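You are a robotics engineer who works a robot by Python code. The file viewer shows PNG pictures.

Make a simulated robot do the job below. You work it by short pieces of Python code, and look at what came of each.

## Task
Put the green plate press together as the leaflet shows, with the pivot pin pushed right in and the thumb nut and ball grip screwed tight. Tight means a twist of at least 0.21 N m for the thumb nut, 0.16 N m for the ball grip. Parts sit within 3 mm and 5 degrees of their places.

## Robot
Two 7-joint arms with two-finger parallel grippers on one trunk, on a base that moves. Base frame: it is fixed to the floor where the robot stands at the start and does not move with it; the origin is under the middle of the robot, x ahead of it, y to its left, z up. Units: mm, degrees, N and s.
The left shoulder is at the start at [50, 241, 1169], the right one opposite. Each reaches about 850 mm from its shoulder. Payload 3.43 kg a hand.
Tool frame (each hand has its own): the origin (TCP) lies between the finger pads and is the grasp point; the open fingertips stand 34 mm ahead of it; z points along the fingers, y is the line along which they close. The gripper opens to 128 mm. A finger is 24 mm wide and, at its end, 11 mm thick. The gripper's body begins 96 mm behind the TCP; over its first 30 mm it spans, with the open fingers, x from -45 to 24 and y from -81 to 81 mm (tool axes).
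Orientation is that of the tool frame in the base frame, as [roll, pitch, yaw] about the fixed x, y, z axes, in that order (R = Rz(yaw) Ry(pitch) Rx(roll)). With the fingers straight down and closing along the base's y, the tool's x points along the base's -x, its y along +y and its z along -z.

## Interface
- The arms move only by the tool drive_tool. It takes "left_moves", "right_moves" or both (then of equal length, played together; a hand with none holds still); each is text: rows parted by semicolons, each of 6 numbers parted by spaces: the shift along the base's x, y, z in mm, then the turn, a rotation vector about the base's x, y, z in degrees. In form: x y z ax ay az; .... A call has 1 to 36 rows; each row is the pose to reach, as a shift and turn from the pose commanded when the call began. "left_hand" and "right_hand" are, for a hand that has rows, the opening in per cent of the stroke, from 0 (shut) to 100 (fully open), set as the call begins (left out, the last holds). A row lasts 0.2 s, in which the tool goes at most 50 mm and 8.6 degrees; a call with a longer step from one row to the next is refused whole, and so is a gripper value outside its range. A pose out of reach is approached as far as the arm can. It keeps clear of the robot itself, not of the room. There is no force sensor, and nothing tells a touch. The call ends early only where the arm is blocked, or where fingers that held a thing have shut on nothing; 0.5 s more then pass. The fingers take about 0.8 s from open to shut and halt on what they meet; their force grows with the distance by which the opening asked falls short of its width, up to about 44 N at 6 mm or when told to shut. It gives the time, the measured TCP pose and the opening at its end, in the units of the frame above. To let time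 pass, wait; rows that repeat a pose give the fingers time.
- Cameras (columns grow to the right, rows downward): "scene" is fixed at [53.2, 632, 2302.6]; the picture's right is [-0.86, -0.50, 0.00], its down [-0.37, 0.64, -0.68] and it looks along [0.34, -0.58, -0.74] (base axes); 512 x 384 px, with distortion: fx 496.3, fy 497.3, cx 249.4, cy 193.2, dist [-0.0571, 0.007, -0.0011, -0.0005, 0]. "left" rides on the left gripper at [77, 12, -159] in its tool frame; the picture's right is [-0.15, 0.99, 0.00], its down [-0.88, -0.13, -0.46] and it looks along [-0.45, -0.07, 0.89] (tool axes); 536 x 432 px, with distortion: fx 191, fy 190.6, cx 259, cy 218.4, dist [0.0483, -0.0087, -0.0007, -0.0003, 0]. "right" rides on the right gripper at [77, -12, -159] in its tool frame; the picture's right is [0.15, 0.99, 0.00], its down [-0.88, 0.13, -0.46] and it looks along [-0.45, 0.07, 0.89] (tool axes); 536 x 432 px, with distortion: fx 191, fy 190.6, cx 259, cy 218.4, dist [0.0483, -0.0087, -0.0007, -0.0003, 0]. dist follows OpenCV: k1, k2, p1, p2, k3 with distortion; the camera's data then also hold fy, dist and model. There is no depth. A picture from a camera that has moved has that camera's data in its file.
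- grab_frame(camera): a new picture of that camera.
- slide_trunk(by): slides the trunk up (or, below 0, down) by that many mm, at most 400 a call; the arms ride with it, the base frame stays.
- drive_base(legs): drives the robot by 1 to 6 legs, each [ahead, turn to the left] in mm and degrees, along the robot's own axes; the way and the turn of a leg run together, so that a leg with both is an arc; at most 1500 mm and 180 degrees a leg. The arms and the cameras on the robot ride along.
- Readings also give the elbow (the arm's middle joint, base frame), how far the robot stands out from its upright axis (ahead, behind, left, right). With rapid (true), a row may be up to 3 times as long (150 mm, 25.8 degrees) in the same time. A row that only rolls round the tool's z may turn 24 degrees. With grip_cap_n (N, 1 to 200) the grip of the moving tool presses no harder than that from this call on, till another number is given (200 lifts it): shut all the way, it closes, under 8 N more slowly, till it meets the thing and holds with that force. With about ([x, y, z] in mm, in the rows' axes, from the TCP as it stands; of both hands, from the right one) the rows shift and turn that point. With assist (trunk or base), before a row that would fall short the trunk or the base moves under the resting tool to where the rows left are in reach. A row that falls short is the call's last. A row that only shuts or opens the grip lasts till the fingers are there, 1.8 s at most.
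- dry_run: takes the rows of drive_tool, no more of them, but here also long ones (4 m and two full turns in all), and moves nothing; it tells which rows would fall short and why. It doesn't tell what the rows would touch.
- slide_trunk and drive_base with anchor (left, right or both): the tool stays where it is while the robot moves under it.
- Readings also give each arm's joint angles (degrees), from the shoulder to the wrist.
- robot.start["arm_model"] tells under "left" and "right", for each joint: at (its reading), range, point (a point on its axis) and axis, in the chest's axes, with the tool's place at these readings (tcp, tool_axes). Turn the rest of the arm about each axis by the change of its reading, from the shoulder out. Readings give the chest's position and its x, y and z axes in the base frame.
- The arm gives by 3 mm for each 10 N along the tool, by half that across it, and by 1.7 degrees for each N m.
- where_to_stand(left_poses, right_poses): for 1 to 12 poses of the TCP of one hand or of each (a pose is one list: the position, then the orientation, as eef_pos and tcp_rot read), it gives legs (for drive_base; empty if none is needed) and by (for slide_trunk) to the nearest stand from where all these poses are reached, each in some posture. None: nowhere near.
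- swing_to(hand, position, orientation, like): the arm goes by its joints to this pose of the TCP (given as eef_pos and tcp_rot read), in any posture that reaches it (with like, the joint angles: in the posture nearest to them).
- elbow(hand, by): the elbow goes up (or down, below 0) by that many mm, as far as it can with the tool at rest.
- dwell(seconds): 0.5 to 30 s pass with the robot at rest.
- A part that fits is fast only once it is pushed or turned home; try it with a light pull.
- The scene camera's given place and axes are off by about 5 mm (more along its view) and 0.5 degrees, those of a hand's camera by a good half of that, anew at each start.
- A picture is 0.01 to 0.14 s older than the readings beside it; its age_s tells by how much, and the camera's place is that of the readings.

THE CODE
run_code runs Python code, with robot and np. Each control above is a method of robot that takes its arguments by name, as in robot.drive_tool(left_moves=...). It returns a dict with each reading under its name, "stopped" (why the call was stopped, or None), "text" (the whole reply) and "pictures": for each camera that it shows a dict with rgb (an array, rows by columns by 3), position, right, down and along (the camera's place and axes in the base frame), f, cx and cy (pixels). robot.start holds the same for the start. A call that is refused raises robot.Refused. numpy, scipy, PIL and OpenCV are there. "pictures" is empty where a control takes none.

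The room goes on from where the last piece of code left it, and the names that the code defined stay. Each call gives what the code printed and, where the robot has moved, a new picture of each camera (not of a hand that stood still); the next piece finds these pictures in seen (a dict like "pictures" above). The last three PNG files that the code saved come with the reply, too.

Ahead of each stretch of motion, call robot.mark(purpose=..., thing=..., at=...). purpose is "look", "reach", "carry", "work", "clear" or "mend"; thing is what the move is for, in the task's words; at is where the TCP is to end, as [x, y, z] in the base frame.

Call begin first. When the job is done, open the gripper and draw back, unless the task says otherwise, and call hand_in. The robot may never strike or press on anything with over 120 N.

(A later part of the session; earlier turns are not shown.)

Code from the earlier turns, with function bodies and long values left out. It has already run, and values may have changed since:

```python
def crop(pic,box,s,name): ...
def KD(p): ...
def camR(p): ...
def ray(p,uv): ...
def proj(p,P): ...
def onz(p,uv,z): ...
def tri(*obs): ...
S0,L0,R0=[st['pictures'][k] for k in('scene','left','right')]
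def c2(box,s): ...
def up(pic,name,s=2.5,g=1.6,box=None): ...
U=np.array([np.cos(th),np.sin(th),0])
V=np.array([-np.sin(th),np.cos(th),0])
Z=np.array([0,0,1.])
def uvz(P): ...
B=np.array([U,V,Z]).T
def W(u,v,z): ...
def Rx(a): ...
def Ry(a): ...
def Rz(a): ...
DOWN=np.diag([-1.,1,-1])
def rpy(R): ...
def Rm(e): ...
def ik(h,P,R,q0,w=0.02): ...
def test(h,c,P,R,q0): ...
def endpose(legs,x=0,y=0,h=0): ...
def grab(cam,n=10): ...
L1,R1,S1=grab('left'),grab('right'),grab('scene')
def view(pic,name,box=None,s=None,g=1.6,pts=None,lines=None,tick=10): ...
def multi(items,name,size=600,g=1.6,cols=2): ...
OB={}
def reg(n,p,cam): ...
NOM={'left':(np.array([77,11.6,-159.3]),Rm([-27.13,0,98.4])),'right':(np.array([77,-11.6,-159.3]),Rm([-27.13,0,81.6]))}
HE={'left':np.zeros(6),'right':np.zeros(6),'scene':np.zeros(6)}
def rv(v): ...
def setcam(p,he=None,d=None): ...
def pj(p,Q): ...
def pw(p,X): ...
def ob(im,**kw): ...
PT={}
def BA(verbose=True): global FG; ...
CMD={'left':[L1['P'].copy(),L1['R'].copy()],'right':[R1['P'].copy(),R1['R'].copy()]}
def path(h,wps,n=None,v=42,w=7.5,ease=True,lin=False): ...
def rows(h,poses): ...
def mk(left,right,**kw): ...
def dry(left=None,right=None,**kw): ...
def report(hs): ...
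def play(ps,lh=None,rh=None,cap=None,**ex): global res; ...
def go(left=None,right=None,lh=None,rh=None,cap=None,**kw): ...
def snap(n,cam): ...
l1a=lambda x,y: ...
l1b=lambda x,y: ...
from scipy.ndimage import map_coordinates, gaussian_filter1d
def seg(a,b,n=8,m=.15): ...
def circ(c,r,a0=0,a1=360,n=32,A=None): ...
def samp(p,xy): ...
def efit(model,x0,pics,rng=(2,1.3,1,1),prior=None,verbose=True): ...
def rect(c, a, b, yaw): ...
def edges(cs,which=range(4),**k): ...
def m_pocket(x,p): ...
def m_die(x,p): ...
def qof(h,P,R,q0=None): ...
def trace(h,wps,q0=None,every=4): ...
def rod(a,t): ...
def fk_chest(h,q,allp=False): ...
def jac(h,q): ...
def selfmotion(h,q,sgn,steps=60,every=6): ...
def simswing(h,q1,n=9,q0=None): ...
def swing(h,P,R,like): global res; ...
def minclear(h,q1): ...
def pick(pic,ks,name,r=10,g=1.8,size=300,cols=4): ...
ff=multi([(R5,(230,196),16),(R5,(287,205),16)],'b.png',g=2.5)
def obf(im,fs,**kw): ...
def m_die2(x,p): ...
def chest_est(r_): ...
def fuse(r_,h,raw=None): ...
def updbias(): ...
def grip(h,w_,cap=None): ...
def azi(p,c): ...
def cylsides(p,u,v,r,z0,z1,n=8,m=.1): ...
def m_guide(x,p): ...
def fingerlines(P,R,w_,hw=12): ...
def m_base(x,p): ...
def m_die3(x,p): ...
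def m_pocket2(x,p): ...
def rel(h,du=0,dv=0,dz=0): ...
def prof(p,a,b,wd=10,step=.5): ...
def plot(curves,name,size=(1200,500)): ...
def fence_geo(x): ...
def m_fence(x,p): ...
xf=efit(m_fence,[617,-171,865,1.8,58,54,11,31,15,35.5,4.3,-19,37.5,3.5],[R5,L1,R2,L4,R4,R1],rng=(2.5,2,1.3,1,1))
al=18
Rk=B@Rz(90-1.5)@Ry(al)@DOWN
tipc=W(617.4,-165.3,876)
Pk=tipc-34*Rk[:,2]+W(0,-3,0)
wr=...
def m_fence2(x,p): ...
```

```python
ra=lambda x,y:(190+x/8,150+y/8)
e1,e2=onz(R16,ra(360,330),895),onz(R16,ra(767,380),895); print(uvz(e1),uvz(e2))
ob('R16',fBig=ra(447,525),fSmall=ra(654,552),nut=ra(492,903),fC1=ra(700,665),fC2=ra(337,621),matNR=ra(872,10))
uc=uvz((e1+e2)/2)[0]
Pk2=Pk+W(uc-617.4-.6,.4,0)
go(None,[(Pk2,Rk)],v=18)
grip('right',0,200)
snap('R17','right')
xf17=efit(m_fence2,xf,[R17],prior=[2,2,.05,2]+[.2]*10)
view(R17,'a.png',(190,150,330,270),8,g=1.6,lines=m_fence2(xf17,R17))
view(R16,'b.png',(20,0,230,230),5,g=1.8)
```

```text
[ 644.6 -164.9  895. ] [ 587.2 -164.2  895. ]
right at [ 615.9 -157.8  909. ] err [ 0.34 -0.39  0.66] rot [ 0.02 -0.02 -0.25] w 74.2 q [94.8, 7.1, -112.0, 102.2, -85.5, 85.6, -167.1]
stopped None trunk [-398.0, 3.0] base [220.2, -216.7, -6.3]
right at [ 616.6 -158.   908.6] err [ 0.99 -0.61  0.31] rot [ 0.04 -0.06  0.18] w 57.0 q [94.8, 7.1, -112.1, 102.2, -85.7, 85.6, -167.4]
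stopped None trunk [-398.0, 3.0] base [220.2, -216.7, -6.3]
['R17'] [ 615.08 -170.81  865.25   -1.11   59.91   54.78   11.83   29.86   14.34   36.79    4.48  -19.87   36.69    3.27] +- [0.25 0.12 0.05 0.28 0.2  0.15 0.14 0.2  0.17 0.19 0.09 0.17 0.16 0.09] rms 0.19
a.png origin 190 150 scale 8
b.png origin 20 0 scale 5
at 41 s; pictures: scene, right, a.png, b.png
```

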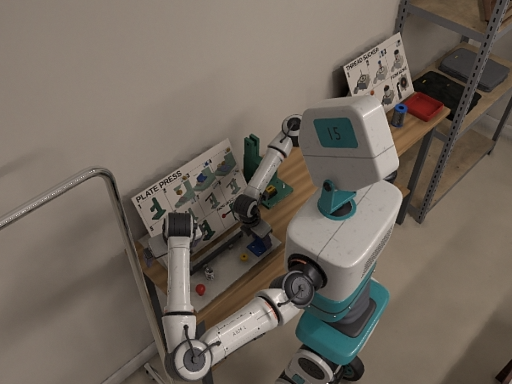

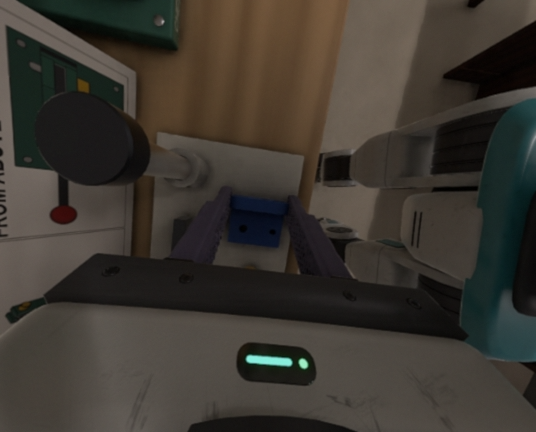

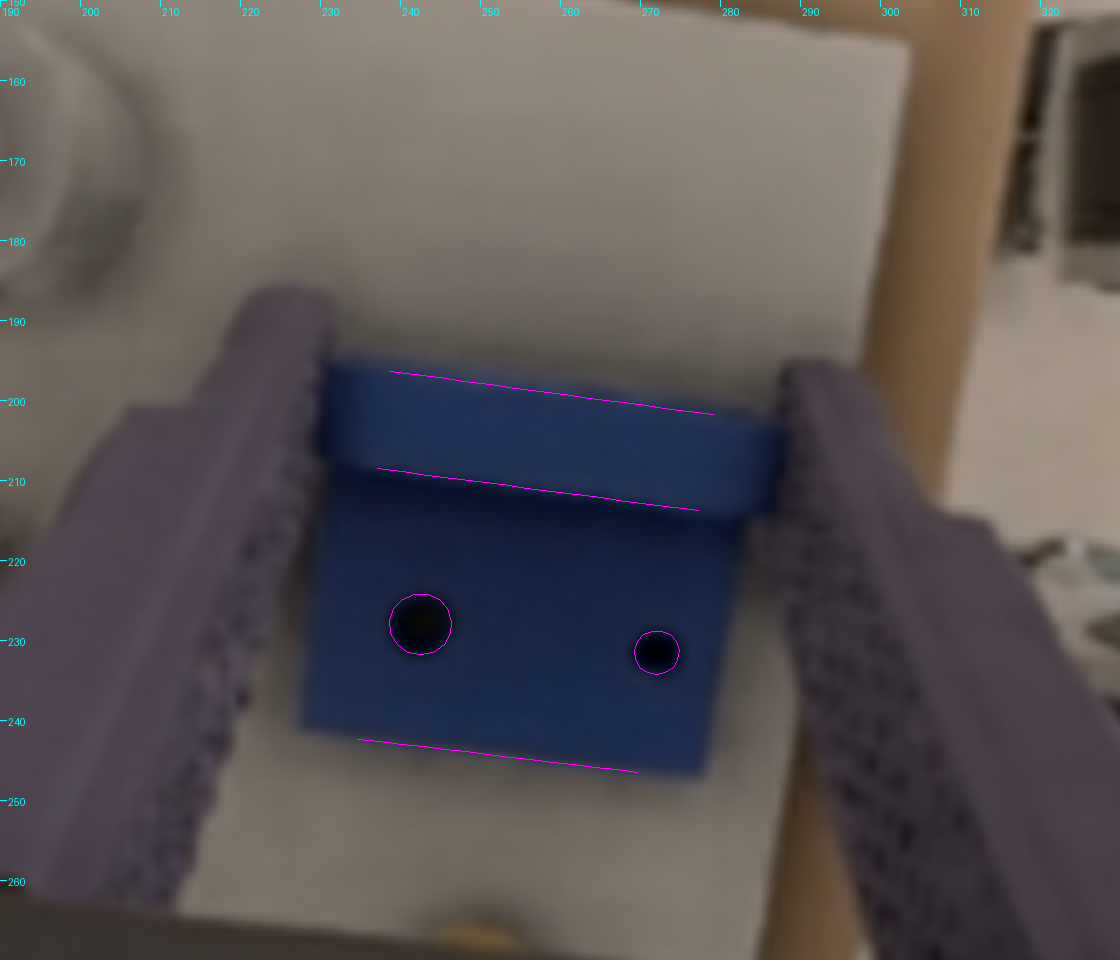

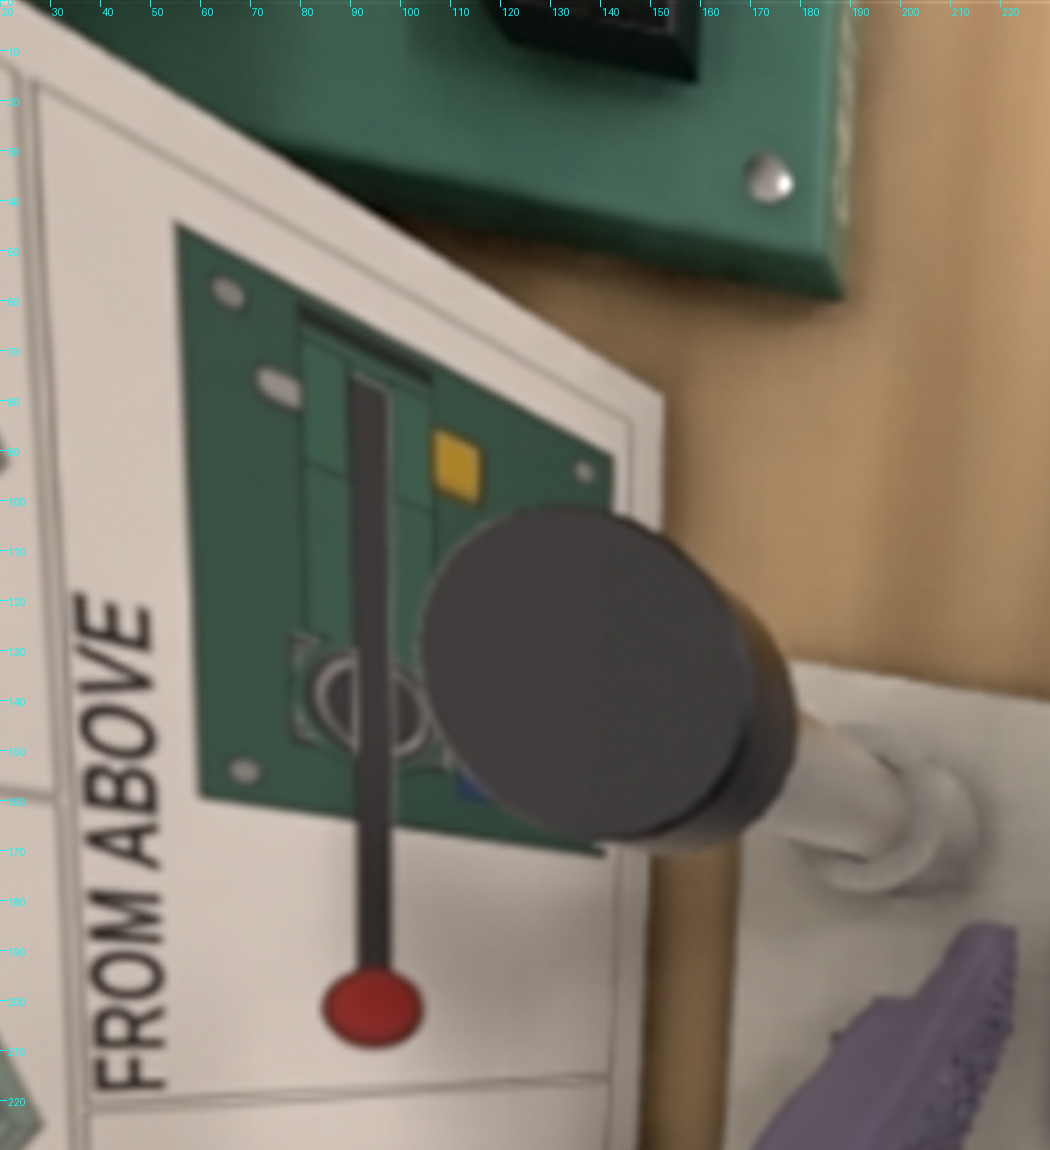

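```python
def boxpts(lo,hi,step=8):
    g=[np.linspace(a,b,max(2,int(np.ceil((b-a)/step))+1)) for a,b in zip(lo,hi)]
    return np.stack(np.meshgrid(*g),-1).reshape(-1,3)
def handpts(h,w_):
    d={}
    d['finger']=np.vstack([boxpts((-12,w_/2,10),(12,w_/2+11,34),4)*[1,s_,1] for s_ in(1,-1)]+[boxpts((-12,w_/2,-96),(12,w_/2+18,10),6)*[1,s_,1] for s_ in(1,-1)])
    d['rail']=boxpts((-24,-81,-96),(24,81,-72))
    d['body']=boxpts((-45,-81,-160),(30,81,-96))
    d['cam']=boxpts((-24,-24,-35),(24,24,8))+NOM[h][0]
    d['wrist']=boxpts((-45,-45,-280),(45,45,-160),15)
    return d
def dbox(Q,lo,hi): return np.linalg.norm(np.maximum(np.maximum(np.array(lo)-Q,Q-np.array(hi)),0),axis=1)
def dcyl(Q,u,v,r_,z0,z1): return np.hypot(np.maximum(np.hypot(Q[:,0]-u,Q[:,1]-v)-r_,0),np.maximum(np.maximum(z0-Q[:,2],Q[:,2]-z1),0))
def dleaf(Q):
    a=np.array([758,854.]);b=np.array([895,1125.]);t=(b-a)/np.linalg.norm(b-a);n=np.array([-t[1],t[0]]); q=Q[:,[0,2]]-a
    return dbox(np.c_[q@t,Q[:,1],q@n],(0,-283,-60),(np.linalg.norm(b-a),143,0))
OBST={'guide':lambda Q:dcyl(Q,757,-358,25.5,966,1012),'arm':lambda Q:dbox(Q,(770,-378,970),(875,-340,1010)),'column':lambda Q:np.minimum(dbox(Q,(835,-381,860),(880,-339,1100)),dbox(Q,(810,-378,860),(880,-340,970))),
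 'pocket':lambda Q:np.minimum(dbox(Q,(740,-381.5,860),(774,-334,888)),dbox(Q,(746,-376,860),(768,-339,903))),'ram':lambda Q:np.minimum(dcyl(Q,691,-192,17,980,997),dcyl(Q,691,-192,10,850,997)),'leaflet':dleaf,
 'bench':lambda Q:dbox(Q,(550,-1400,830),(955,205,856)),'wall':lambda Q:np.maximum(960-Q[:,0],0),'sucker':lambda Q:dbox(Q,(570,-1100,850),(900,-690,1000)),'rack':lambda Q:dcyl(Q,707,308,14,0,1600)}
def clear(h,wps,w_,extra=None,thr=25,ps=None):
    hp=handpts(h,w_)
    if extra is not None: hp['held']=extra
    best={}
    for i,(P,R) in enumerate(ps or path(h,wps,v=12,w=3)):
        for k,T in hp.items():
            Q=(P+T@R.T)@B
            for o,fn in OBST.items():
                d=fn(Q).min()
                if d<best.get((k,o),(thr,))[0]: best[(k,o)]=(round(d,1),uvz(P))
    for k,v in best.items(): print('  near',k,*v)
f,A=fence_geo(xf17)
toT=lambda p,X:(np.array(X)-p['P'])@p['R']
bigT=toT(R17,f(xf17[8],xf17[9],0)); smallT=toT(R17,f(xf17[11],xf17[12],0)); upT=R17['R'].T@Z
fenceT=toT(R17,[f(*q) for q in np.vstack([boxpts((-29,0,-6),(30,55,0)),boxpts((-29,0,0),(30,12,30))])])
print(bigT,smallT)
Rl=B@Rz(-90-1.7)@Ry(al)@DOWN
Pl=W(743.7,-423.3,873)-Rl@bigT; print(uvz(Pl),uvz(Pl+Rl@smallT))
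wr=[(rel('right',-3,0,45),None),(W(610,-275,985),B@Rz(45)@Ry(14)@DOWN),(W(635,-430,980),B@Rz(-25)@Ry(14)@DOWN),(W(715,-462,960),B@Rz(-80)@Ry(al)@DOWN),(Pl+W(-1,-48,27),Rl)]
full=wr+[(Pl+W(0,0,26),Rl),(Pl,Rl)]
clear('right',full,57,fenceT); dry(None,full,v=48,w=8.3); trace('right',full)
```

```text
[-36.1  -13.27  34.09] [-35.9   20.93  34.14]
[ 757.7 -399.9  916.6] [ 777.9 -424.1  873. ]
  near ('finger', 'bench') 23.4 [ 615.3 -157.2  915.4]
  near ('rail', 'ram') 15.4 [ 615.3 -157.2  915.4]
  near ('held', 'bench') 9.8 [ 615.3 -157.2  915.4]
  near ('finger', 'ram') 16.2 [ 608.1 -196.7  975.4]
  near ('finger', 'column') 10.3 [ 757.7 -399.9  938.6]
  near ('finger', 'pocket') 10.2 [ 757.7 -399.9  916.6]
  near ('held', 'pocket') 5.0 [ 757.7 -399.9  916.6]
  near ('finger', 'guide') 19.8 [ 757.7 -400.6  942.7]
  near ('finger', 'arm') 18.8 [ 757.7 -400.6  942.7]
  near ('rail', 'guide') 15.8 [ 757.7 -399.9  924.7]
  near ('rail', 'arm') 21.7 [ 757.7 -399.9  916.6]
  near ('rail', 'column') 20.7 [ 757.7 -399.9  938.6]
  near ('body', 'column') 22.4 [ 757.7 -399.9  938.6]
  near ('held', 'column') 24.0 [ 757.7 -399.9  938.6]
  near ('body', 'guide') 18.3 [ 757.7 -399.9  916.6]
  near ('body', 'arm') 24.5 [ 757.7 -399.9  916.6]
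every row is in reach
0 [ 614.2 -157.1  933.8] [  97.    8. -110.  104.  -83.   88. -167.] 0.0 [ 656.2 -364.5 1259.2]
4 [ 607.3 -216.6  980. ] [ 103.   23. -107.  114.  -75.   88. -148.] 0.0 [ 645.9 -448.9 1286.7]
8 [ 613.6 -304.4  984.8] [ 106.   45. -111.  122.  -75.   86. -133.] 0.0 [ 599.  -558.7 1284.1]
12 [ 624.7 -378.4  983. ] [ 109.   63. -115.  121.  -75.   86. -121.] 0.0 [ 533.5 -630.7 1267.9]
16 [ 635.6 -432.   979.8] [ 110.   77. -116.  118.  -75.   86. -106.] 0.0 [ 475.3 -667.5 1249.1]
20 [ 669.5 -460.7  972.3] [ 109.   81. -116.  110.  -73.   81.  -90.] 0.0 [ 453.4 -677.  1239.3]
24 [ 737.7 -455.2  950.4] [ 105.   75. -117.  100.  -71.   69.  -67.] 0.0 [ 483.2 -664.2 1242.6]
27 [ 757.7 -399.9  916.6] [ 100.   66. -118.   99.  -74.   59.  -55.] 0.0 [ 525.9 -639.2 1241. ]
at 41 s; pictures: scene
```

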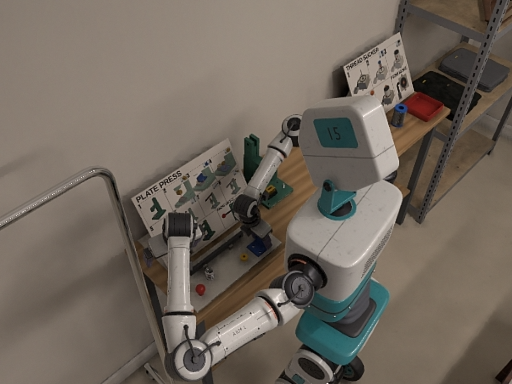

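```python
wr=[(rel('right',-3,0,45),None),(W(610,-275,985),B@Rz(45)@Ry(14)@DOWN),(W(645,-405,982),B@Rz(-25)@Ry(14)@DOWN),(W(725,-447,958),B@Rz(-80)@Ry(al)@DOWN),(Pl+W(-1,-46,27),Rl)]
clear('right',wr,57,fenceT,thr=15)
robot.mark(purpose='carry',thing='fence',at=Pl.round().tolist())
go(None,wr,v=48,w=8.3)
snap('R18','right')
ra=view(R18,'a.png',(205,150,315,260),10,g=1.8,pts=[PT['studTop'],PT['dowel'],R18['P']+R18['R']@bigT,R18['P']+R18['R']@smallT])
```

```text
near ('held', 'bench') 9.9 [ 615.3 -157.2  915.5]
right at [ 757.4 -446.   943.9] err [ 0.76 -0.07  0.33] rot [ 0.09 -0.25  0.16] w 57.0 q [104.8, 72.1, -118.8, 97.6, -71.0, 65.3, -62.1]
stopped None trunk [-398.0, 3.0] base [220.2, -216.7, -6.3]
a.png origin 205 150 scale 10
at 47 s; pictures: scene, right, a.png
```

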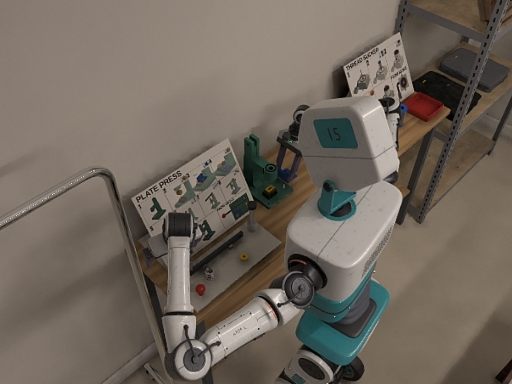

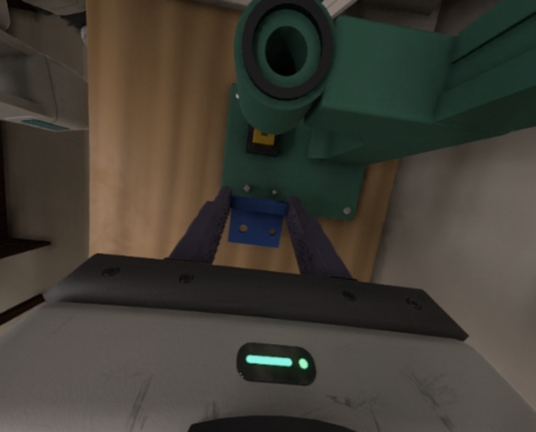

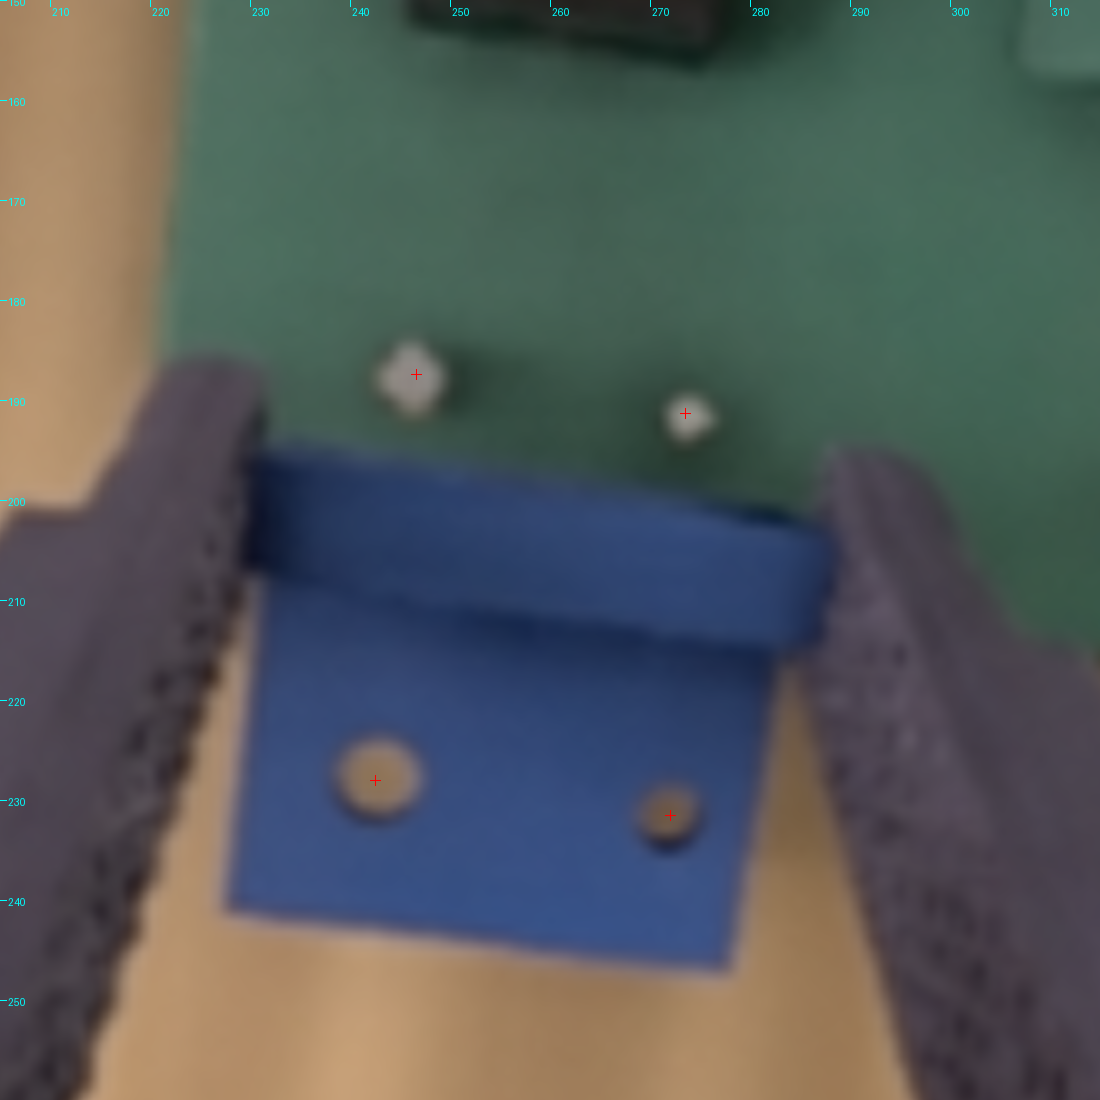

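```python
ob('R18',studTop=ra(412,378),dowel=ra(689,417))
r16=lambda x,y:(20+x/5,y/5)
ob('R16',screwA=r16(768,178),lfBall=r16(373,1008))
def m_ring(x,p):
    u,v,z,r1,r2,r3,dz=x; c=W(u,v,z); a,_=azi(p,c)
    return [circ(W(u,v,z-dz),r1),circ(c,r2,a-80,a+80,16),circ(c,r3,a+100,a+140,5),circ(c,r3,a-140,a-100,5),circ(W(u,v,z-dz),r2,a+100,a+260,16),circ(W(u,v,z-dz),r3,a-80,a+80,16)]
BA(['studTop','dowel','nut','screwA'])
xr=efit(m_ring,[757,-357.8,1012,9.8,15.6,21.5,2],[R18,R1,L1,L2,R3],rng=(3,2,1.3,1))
sp=onz(R18,OB['studTop']['R18'],888); dp=onz(R18,OB['dowel']['R18'],877.5)
bp=R18['P']+R18['R']@bigT; mp=R18['P']+R18['R']@smallT
print(uvz(sp),uvz(dp),uvz(bp),uvz(mp))
ang=lambda a,b:np.degrees(np.arctan2((b-a)@V,(b-a)@U))
print(ang(sp,dp),ang(bp,mp),np.linalg.norm((sp-dp)[:2]), B.T@R18['R']@upT)
view(R18,'a.png',(225,0,536,235),4,g=2,lines=m_ring(xr,R18),pts=[PT['screwB']])
```

```text
left [ 0.96 -0.55 -3.33  0.03  0.08  0.01] +- [0.43 0.29 0.61 0.06 0.08 0.05]
right [-2.25  0.29  3.46 -0.15  0.11 -0.03] +- [0.33 0.26 0.53 0.06 0.07 0.05]
scene [ 2.52  0.63 -5.53  0.16 -0.27 -0.43] +- [4.42 3.74 5.   0.15 0.16 0.11]
FG [11.52  0.84 33.61]
screwA [ 724.5 -318.9  869. ] [0.4 0.3 0.6] {'S0': 0.4, 'L0': 0.2, 'R0': 0.3, 'L1': 0.2, 'R1': 0.3, 'L2': 0.2, 'R2': 0.4, 'R9': 0.2, 'R16': 0.3}
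nut [616.8 -75.9 876.1] [0.4 0.3 0.6] {'R0': 0.1, 'L1': 0.1, 'R1': 0.2, 'R2': 0.1, 'R5': 0.1, 'L4': 0.1, 'R16': 0.0}
studTop [ 743.1 -423.4  888.2] [0.4 0.4 0.7] {'L1': 0.4, 'R1': 0.3, 'R2': 0.3, 'R9': 0.2, 'R18': 0.1}
dowel [ 777.1 -424.5  877.2] [0.5 0.4 0.7] {'L2': 0.2, 'R2': 0.1, 'R9': 0.1, 'R18': 0.2}
['R18', 'R1', 'L1', 'L2', 'R3'] [ 756.96 -357.87 1013.74   10.03   16.36   20.85    2.9 ] +- [0.02 0.03 0.1  0.03 0.04 0.04 0.12] rms 0.25
[ 743.  -423.5  888. ] [ 777.3 -424.4  877.5] [ 743.7 -469.3  899.8] [ 777.9 -470.   900. ]
-1.5523067435001394 -1.1875746336059525 34.29322186014039 [-0.01 -0.    1.  ]
a.png origin 225 0 scale 4
at 47 s; pictures: a.png
```

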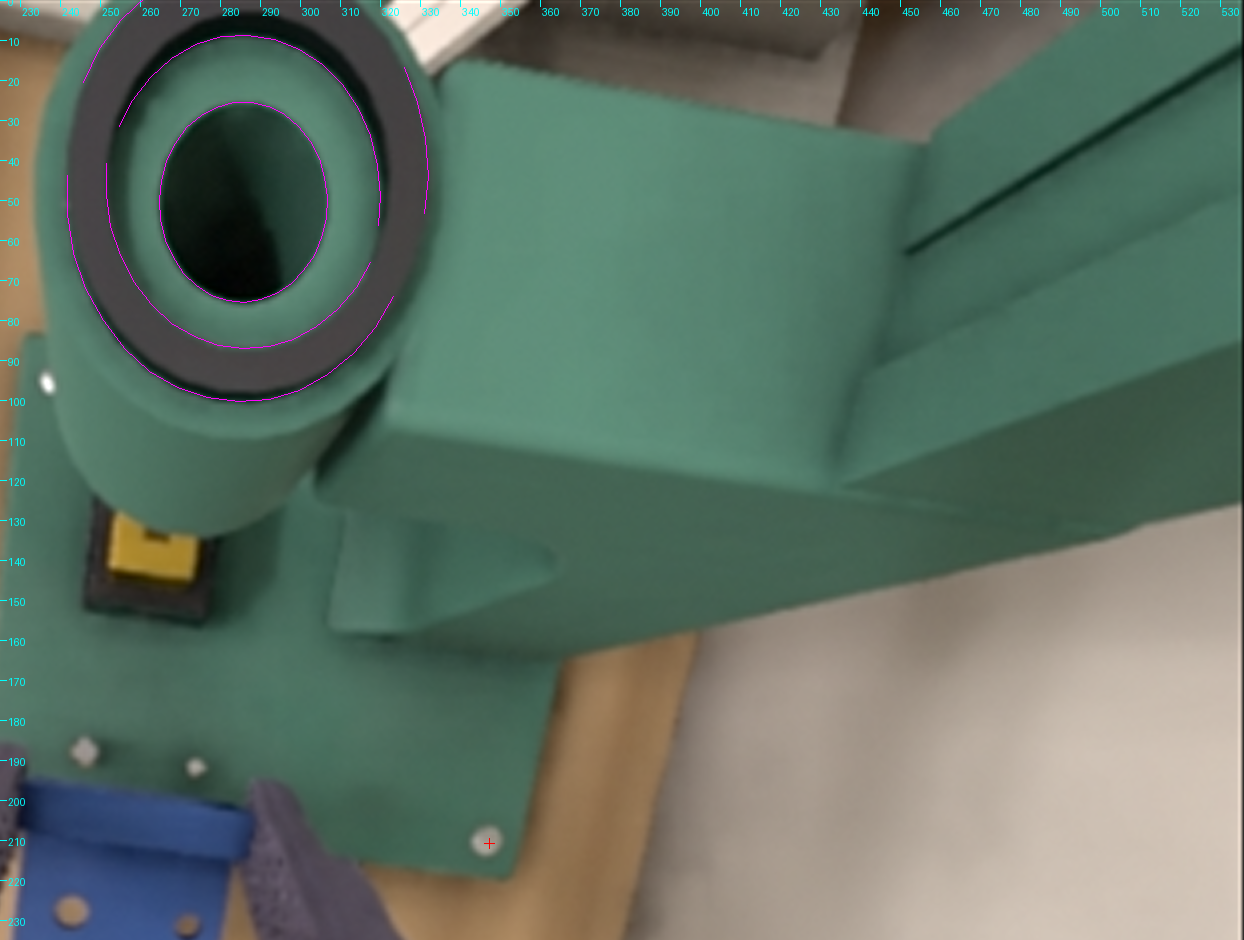

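```python
def about(h,pt,dR,shift):
    P,R=CMD[h]; return (pt+dR@(P-pt)+shift, dR@R)
xf17=efit(m_fence2,xf17,[R17],prior=[2,2,.05,2]+[.2]*10); f,A=fence_geo(xf17)
bigT=toT(R17,f(xf17[8],xf17[9],0)); smallT=toT(R17,f(xf17[11],xf17[12],0))
bp=R18['P']+R18['R']@bigT
tg=about('right',bp,Rz(-.3)@B@Ry(.25)@B.T,np.r_[(sp-bp)[:2],896-bp[2]])
go(None,[(tg[0]+W(0,-12,3),tg[1]),tg],v=18)
snap('R19','right')
bp=R19['P']+R19['R']@bigT; mp=R19['P']+R19['R']@smallT; print(uvz(bp),uvz(mp))
multi([(R19,(243,227),10,dict(pts=[PT['studTop']],lines=[circ(bp,4.4),(circ(np.r_[bp[:2],888],4),'yellow')])),(R19,(272,231),10,dict(pts=[PT['dowel']],lines=[circ(mp,3.3),(circ(np.r_[mp[:2],877.3],3),'yellow')])),(R19,pw(R19,PT['screwB']),10,dict(pts=[PT['screwB']])),(R18,pw(R18,PT['screwB']),10,dict(pts=[PT['screwB']]))],'a.png',g=2.5)
```

```text
['R17'] [ 615.02 -170.91  865.25   -1.21   59.91   54.92   11.92   29.85   14.37   36.91    4.5   -19.9    36.73    3.26] +- [0.25 0.1  0.05 0.27 0.2  0.13 0.12 0.2  0.17 0.16 0.09 0.17 0.16 0.1 ] rms 0.18
right at [ 757.1 -399.7  940.6] err [0.73 0.52 0.91] rot [-0.05 -0.14  0.11] w 57.0 q [103.2, 67.1, -117.9, 100.5, -72.6, 62.3, -53.9]
stopped None trunk [-398.0, 3.0] base [220.2, -216.7, -6.3]
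[ 742.8 -422.7  896.8] [ 777.  -423.6  896.8]
at 48 s; pictures: scene, right, a.png
```

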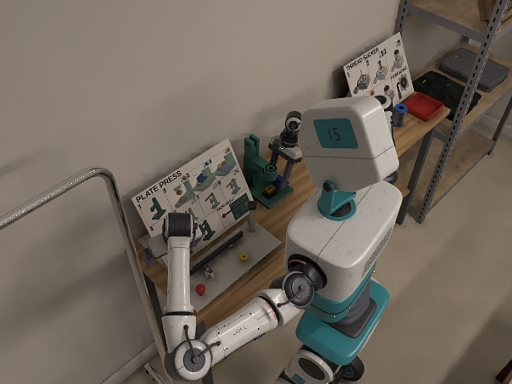

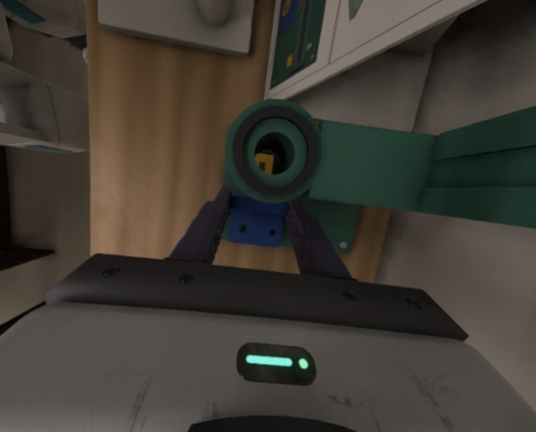

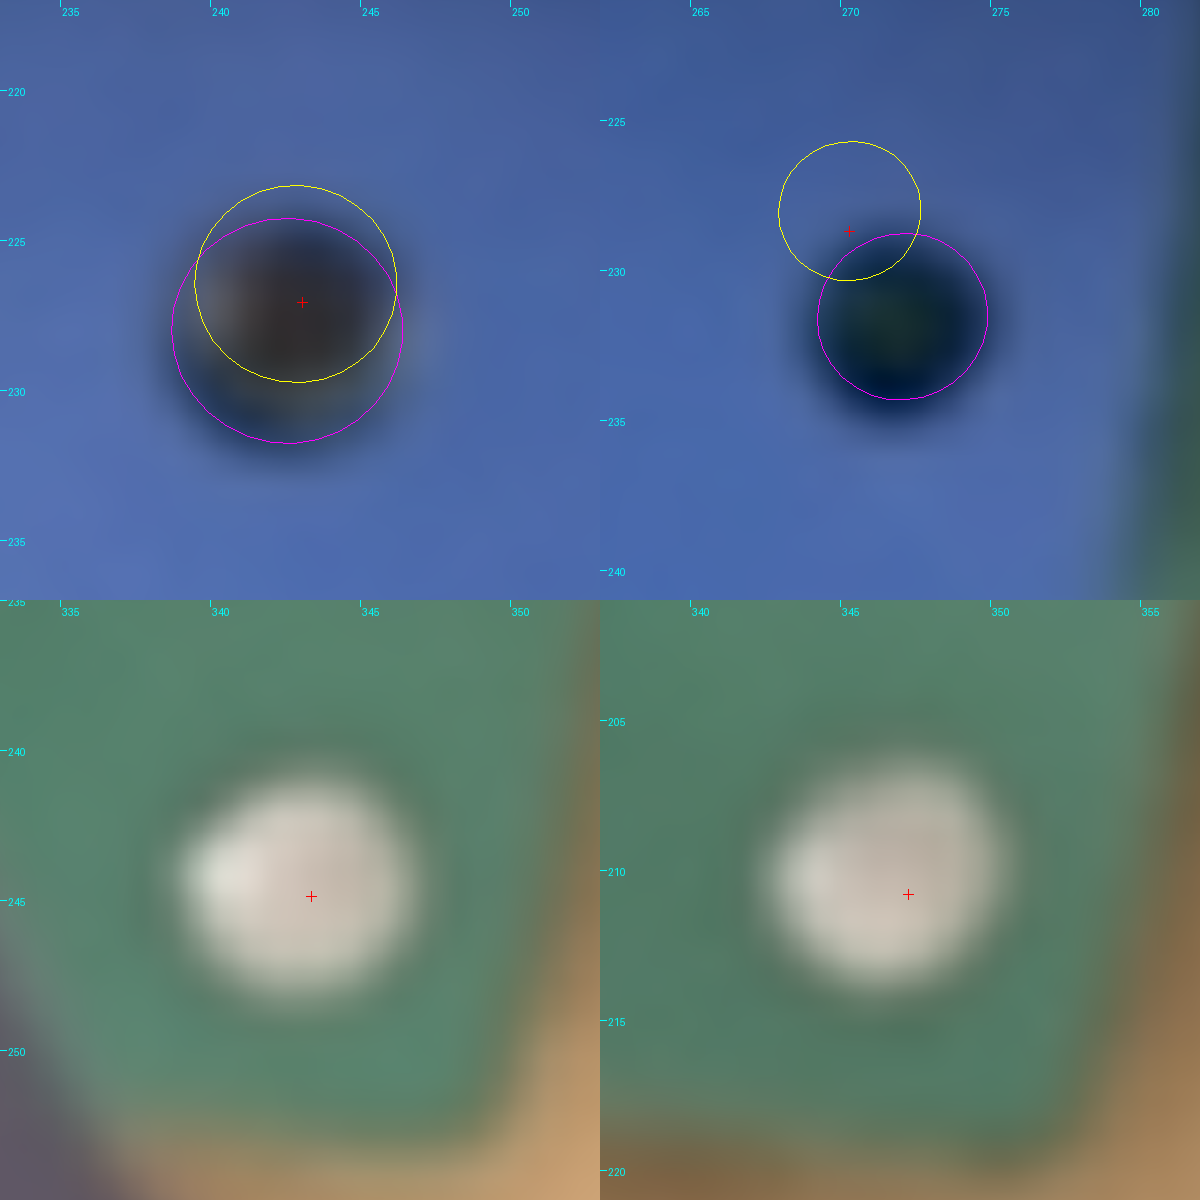

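```python
def m_ring2(x,p):
    u,v,z,r1,r2,r3,dz=x; c=W(u,v,z); return [circ(W(u,v,z-dz),r1)]
pr=[3,3,.05,.3,.01,.01,.01]
a18=efit(m_ring2,xr,[R18],prior=pr,rng=(3,2,1)); a19=efit(m_ring2,xr,[R19],prior=pr,rng=(3,2,1))
off=(a19-a18)[:2]; print('offset',off)
off=(off+np.array([.35,-.35]))/2
d=(sp-bp)@B; d[:2]+=off; print(d)
go(None,[(rel('right',d[0],d[1],-1.5),None),(rel('right',d[0],d[1],-10.5),None)],v=3.5,ease=True)
snap('R20','right')
bp=R20['P']+R20['R']@bigT; mp=R20['P']+R20['R']@smallT; print(uvz(bp),uvz(mp))
multi([(R20,(243,227),10,dict(pts=[PT['studTop']],lines=[circ(bp,4.4)])),(R20,(272,231),10,dict(pts=[PT['dowel']],lines=[circ(mp,3.3),(circ(np.r_[mp[:2],877.3],3),'yellow')]))],'a.png',g=2.5)
```

```text
['R18'] [ 757.01 -357.88 1013.74   10.06   16.36   20.85    2.9 ] +- [0.04 0.05 0.05 0.03 0.01 0.01 0.01] rms 0.1
['R19'] [ 757.31 -357.85 1013.74   10.16   16.36   20.85    2.9 ] +- [0.04 0.04 0.05 0.03 0.01 0.01 0.01] rms 0.13
offset [0.3  0.03]
[ 0.56 -0.92 -8.82]
right at [ 757.6 -400.6  930.1] err [0.69 0.55 0.87] rot [-0.01 -0.14  0.15] w 57.0 q [101.7, 66.7, -118.1, 99.7, -72.8, 60.9, -54.7]
stopped None trunk [-398.0, 3.0] base [220.2, -216.7, -6.3]
[ 743.4 -423.8  886.6] [ 777.7 -424.6  886.5]
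at 49 s; pictures: scene, right, a.png
```

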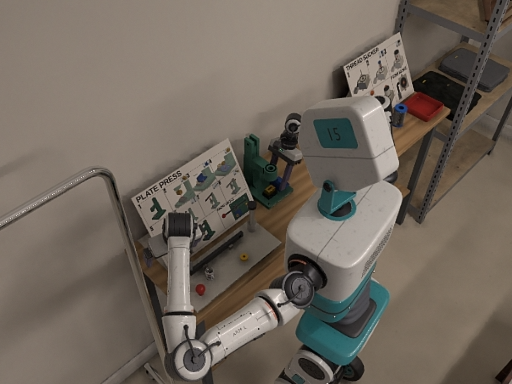

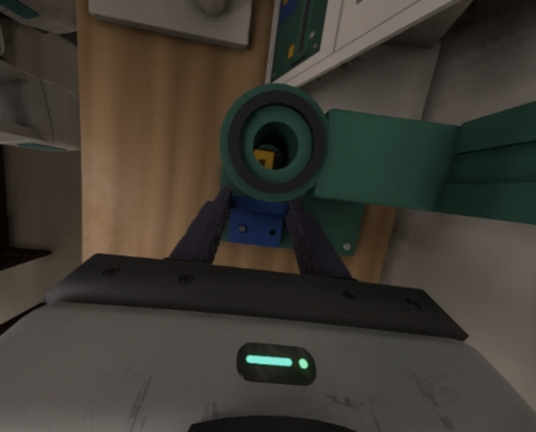

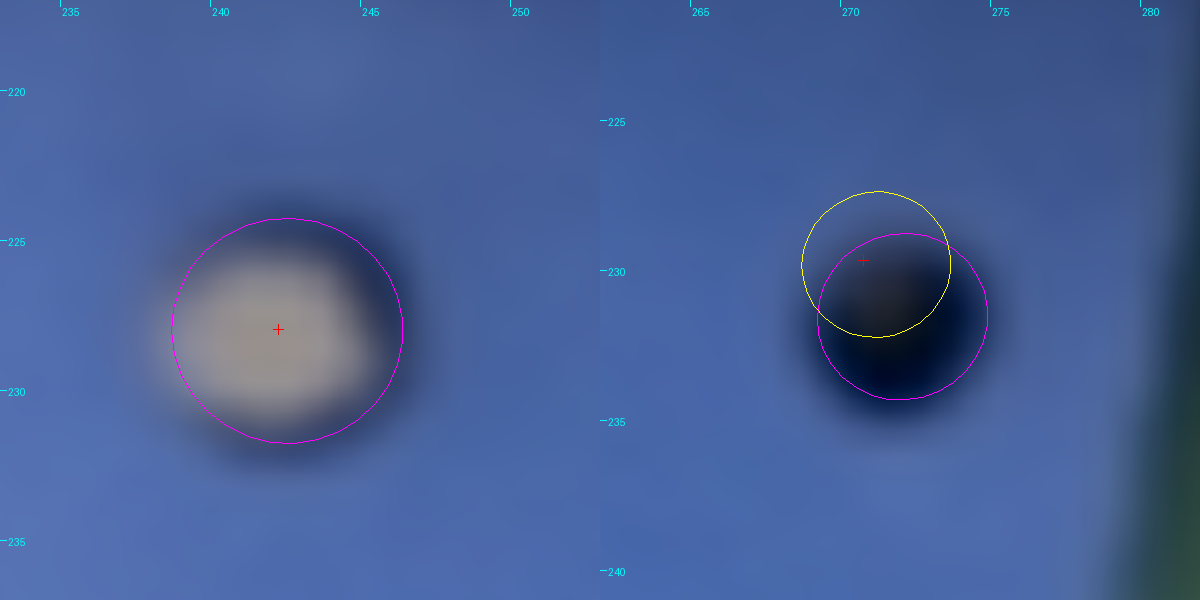

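```python
go(None,[(rel('right',-.25,0,-16),None)],v=4,ease=True)
snap('R21','right')
bp=R21['P']+R21['R']@bigT; mp=R21['P']+R21['R']@smallT; print(uvz(bp),uvz(mp))
view(R21,'a.png',(215,190,305,260),12,g=2.5,pts=[PT['studTop'],PT['dowel']],lines=[circ(bp,4.4),circ(mp,3.3)])
```

```text
right at [ 757.4 -401.   917.5] err [0.76 0.12 4.31] rot [-0.02 -0.19  0.04] w 57.0 q [101.6, 65.9, -120.5, 99.1, -72.6, 58.5, -55.3]
stopped None trunk [-398.0, 3.0] base [220.1, -216.7, -6.3]
[ 743.4 -424.2  874.2] [ 777.7 -425.1  874.1]
a.png origin 215 190 scale 12
at 51 s; pictures: scene, right, a.png
```

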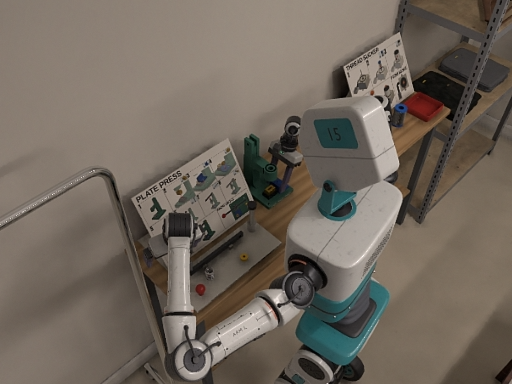

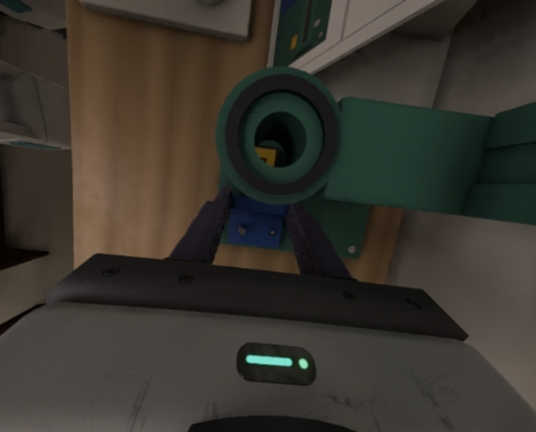

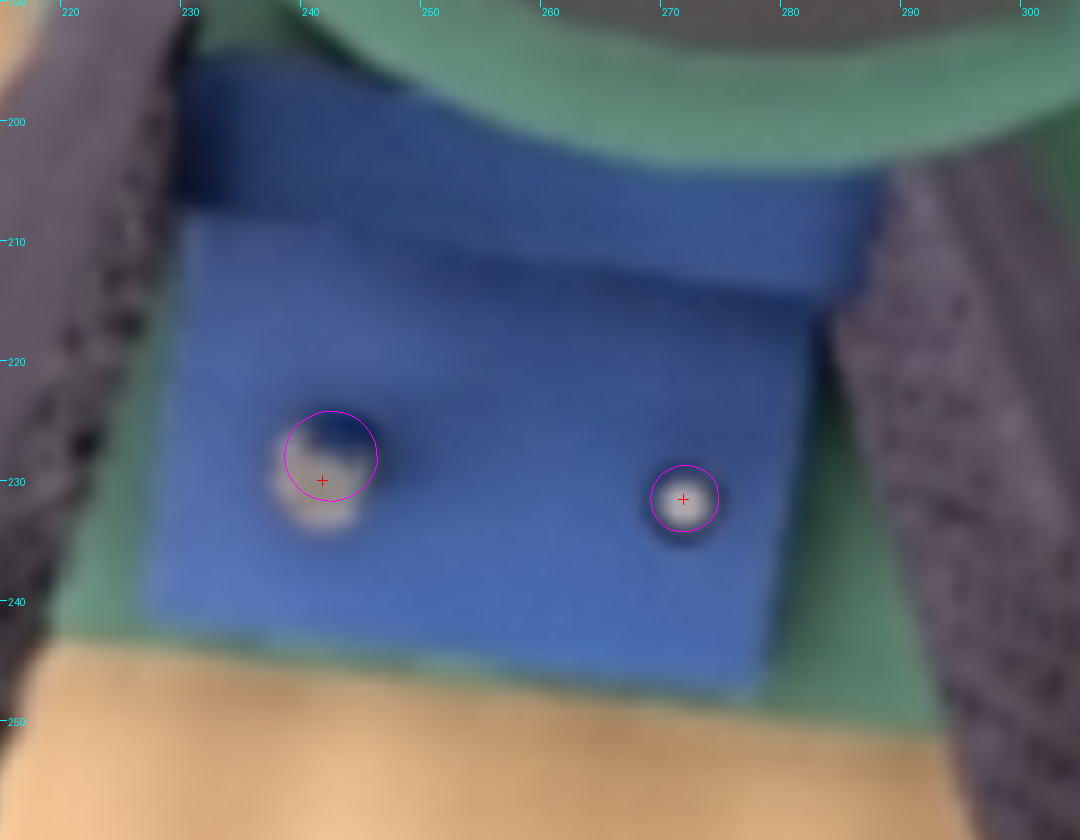

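```python
robot.mark(purpose='clear',thing='fence',at=W(745,-425,960).round().tolist())
go(None,[(rel('right',0,0,3),None)],v=4,ease=False,rh=68)
def m_nut(x,p):
    u,v,z,r_,rh_,hh=x; c=W(u,v,z); a,_=azi(p,c)
    ls=[circ(c,rh_,n=14)]
    if p['name']=='R16': return ls+[circ(c,r_,140,220,8),circ(c,r_,-40,40,8)]
    return ls+[circ(c,r_),circ(W(u,v,z-hh),r_,a-75,a+75,14)]
xn=efit(m_nut,[616.8,-75.9,876,14,4,11],[R5,R6,R8,R2,R16],rng=(3,2,1.3,1))
multi([(p,pw(p,W(*xn[:3])),26,dict(lines=m_nut(xn,p),g=2.2)) for p in(R5,R8,R2,R16)],'a.png')
def toolray(h,uv):
    he=HE[h]; p=dict(R0); p['position']=NOM[h][0]+he[:3]; Rc=rv(he[3:])@NOM[h][1]; p['right'],p['down'],p['along']=Rc.T; p['Rc']=Rc; return p
tp=toolray('right',None)
for uv in((93,254),(436,290),(45,298),(467,335)): print(onz(tp,uv,-96))
for uv in(ff[0](380,128),ff[0](310,112),ff[0](250,108),ff[0](200,125),ff[0](165,165),ff[0](135,220),ff[0](115,285)): print('tip outline',onz(tp,uv,33.6))
```

```text
right at [ 756.3 -401.3  916.5] err [-0.39 -0.18  0.25] rot [-0.07 -0.12  0.1 ] w 68.0 q [101.6, 66.1, -120.6, 99.4, -72.7, 58.5, -55.2]
stopped None trunk [-398.0, 3.0] base [220.2, -216.7, -6.3]
['R5', 'R6', 'R8', 'R2', 'R16'] [617.09 -75.75 876.52  13.81   3.89  11.14] +- [0.06 0.04 0.06 0.04 0.06 0.11] rms 0.31
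[ 20.63 -66.   -96.  ]
[ 21.93  71.53 -96.  ]
[ -5.75 -89.97 -96.  ]
[ -3.3  101.34 -96.  ]
tip outline [ 11.46 -26.99  33.6 ]
tip outline [ 11.79 -30.83  33.6 ]
tip outline [ 11.53 -34.07  33.6 ]
tip outline [ 10.17 -36.69  33.6 ]
tip outline [  7.61 -38.44  33.6 ]
tip outline [  4.2  -39.89  33.6 ]
tip outline [  0.23 -40.77  33.6 ]
at 51 s; pictures: scene, right, a.png
```

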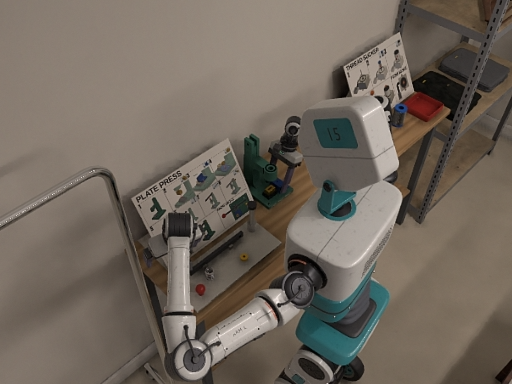

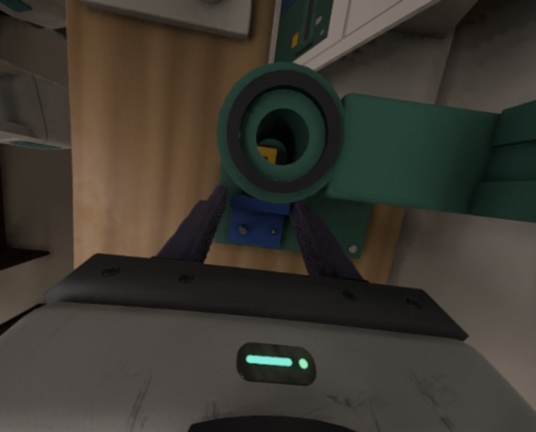

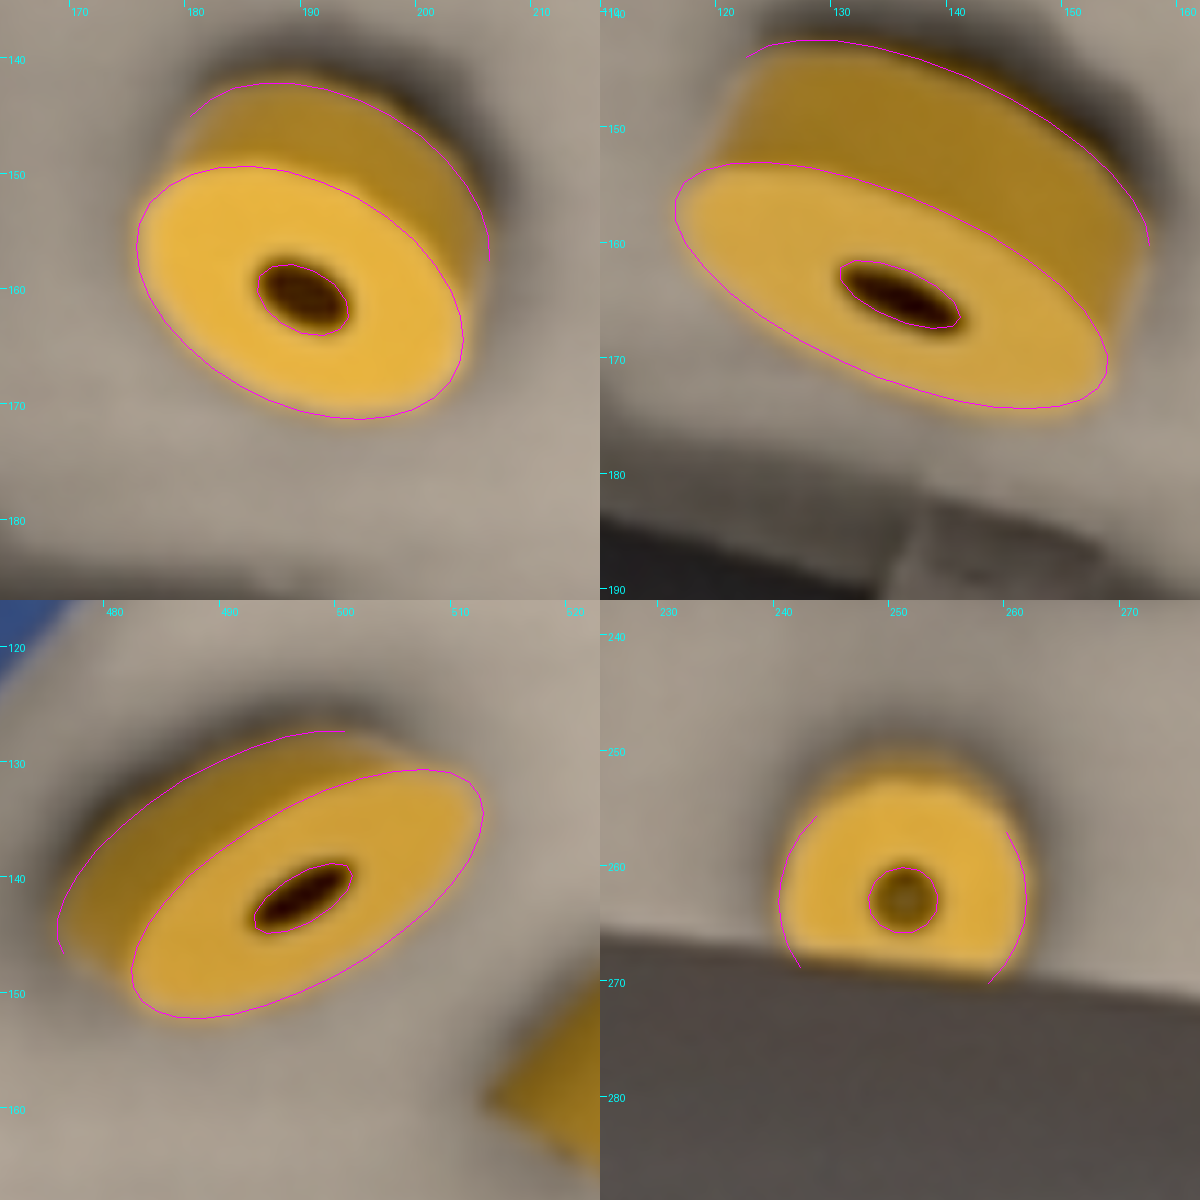

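```python
def radial(p,c,r0,a0=0,a1=360,dr=1.8,step=2):
    an=np.arange(a0,a1,step); rr=np.arange(r0-dr,r0+dr,.05)
    X=c+(np.stack([np.cos(np.radians(an))[:,None]*rr,np.sin(np.radians(an))[:,None]*rr,0*an[:,None]*rr],-1))@B.T
    I=samp(p,pw(p,X)); y=I[...,0]-I[...,2]; G=-gaussian_filter1d(np.gradient(y,axis=1),5,axis=1,mode='nearest')
    return an,rr[G.argmax(1)]
def harm(an,r_,ns=(6,8,10,12,14,16)):
    t=np.radians(an); out=[]
    for n in ns:
        A=np.c_[np.ones_like(t),np.cos(t),np.sin(t),np.cos(2*t),np.sin(2*t),np.cos(n*t),np.sin(n*t)]; c=np.linalg.lstsq(A,r_,rcond=None)[0]
        out.append((n,round(float(np.hypot(c[5],c[6])),2),round(float(np.degrees(np.arctan2(c[6],c[5]))/n%(360/n)),1)))
    return out
for p in(R5,R6,R8,R2): print(p['name'],harm(*radial(p,W(*xn[:3]),13.8)))
def handpts(h,w_):
    d={}
    d['finger']=np.vstack([boxpts((-12,w_/2,10),(12,w_/2+11,34),3)*[1,s_,1] for s_ in(1,-1)]+[boxpts((-12,w_/2,-96),(12,w_/2+18,10),6)*[1,s_,1] for s_ in(1,-1)])
    d['body']=boxpts((-45,-81,-160),(26,81,-93))
    d['cam']=boxpts((-24,-24,-35),(24,24,8))+NOM[h][0]
    d['wrist']=boxpts((-45,-45,-280),(45,45,-160),15)
    return d
OBST['fence']=lambda Q:np.minimum(dbox(Q,(728,-398.8,868),(787,-386,904)),dbox(Q,(727,-442,868),(787,-386,874.2)))
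OBST['dowel']=lambda Q:dcyl(Q,777.2,-424.5,3,868,877.5)
def nutpose(top,yaw,al=18,e=6,dz=-5.2):
    R=B@Rz(yaw)@Ry(al)@DOWN
    corner=top+B@Rz(yaw)@np.array([-e,0,dz]); return corner-R@np.array([12,0,34.]),R
top=W(743.1,-423.5,891.7)
clear('right',None,32,ps=[nutpose(top,-91.5+t) for t in np.linspace(45,-45,19)])
for t in(45,0,-45): print(qof('right',*nutpose(top,-91.5+t)))
```

```text
R5 [(6, 0.09, 50.4), (8, 0.09, 30.9), (10, 0.05, 8.0), (12, 0.02, 8.9), (14, 0.02, 13.8), (16, 0.06, 9.2)]
R6 [(6, 0.14, 42.9), (8, 0.11, 27.3), (10, 0.13, 35.9), (12, 0.1, 17.4), (14, 0.13, 8.2), (16, 0.03, 21.0)]
R8 [(6, 0.14, 47.7), (8, 0.13, 33.4), (10, 0.17, 1.9), (12, 0.03, 13.9), (14, 0.12, 11.0), (16, 0.06, 10.4)]
R2 [(6, 0.07, 26.8), (8, 0.07, 34.1), (10, 0.07, 21.8), (12, 0.08, 10.6), (14, 0.08, 20.1), (16, 0.02, 0.4)]
  near ('finger', 'pocket') 19.1 [ 754.1 -435.   915.1]
  near ('finger', 'bench') 23.1 [ 731.6 -434.5  915.1]
  near ('finger', 'fence') 1.0 [ 731.6 -434.5  915.1]
  near ('finger', 'dowel') 1.6 [ 750.7 -437.5  915.1]
  near ('body', 'arm') 4.5 [ 754.1 -435.   915.1]
  near ('body', 'column') 14.9 [ 754.1 -435.   915.1]
(array([  97.,   60., -117.,   85.,  -66.,   75., -108.]), np.float64(0.0), array([ 552.5, -618.4, 1239.4]))
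(array([ 102.,   72., -121.,  100.,  -73.,   61.,  -61.]), np.float64(0.0), array([ 497.1, -657.1, 1239.8]))
(array([ 103.,   79., -121.,  116.,  -97.,   54.,    2.]), np.float64(0.0), array([ 463.6, -673.3, 1232.4]))
at 51 s; pictures: none, as the robot has not moved
```

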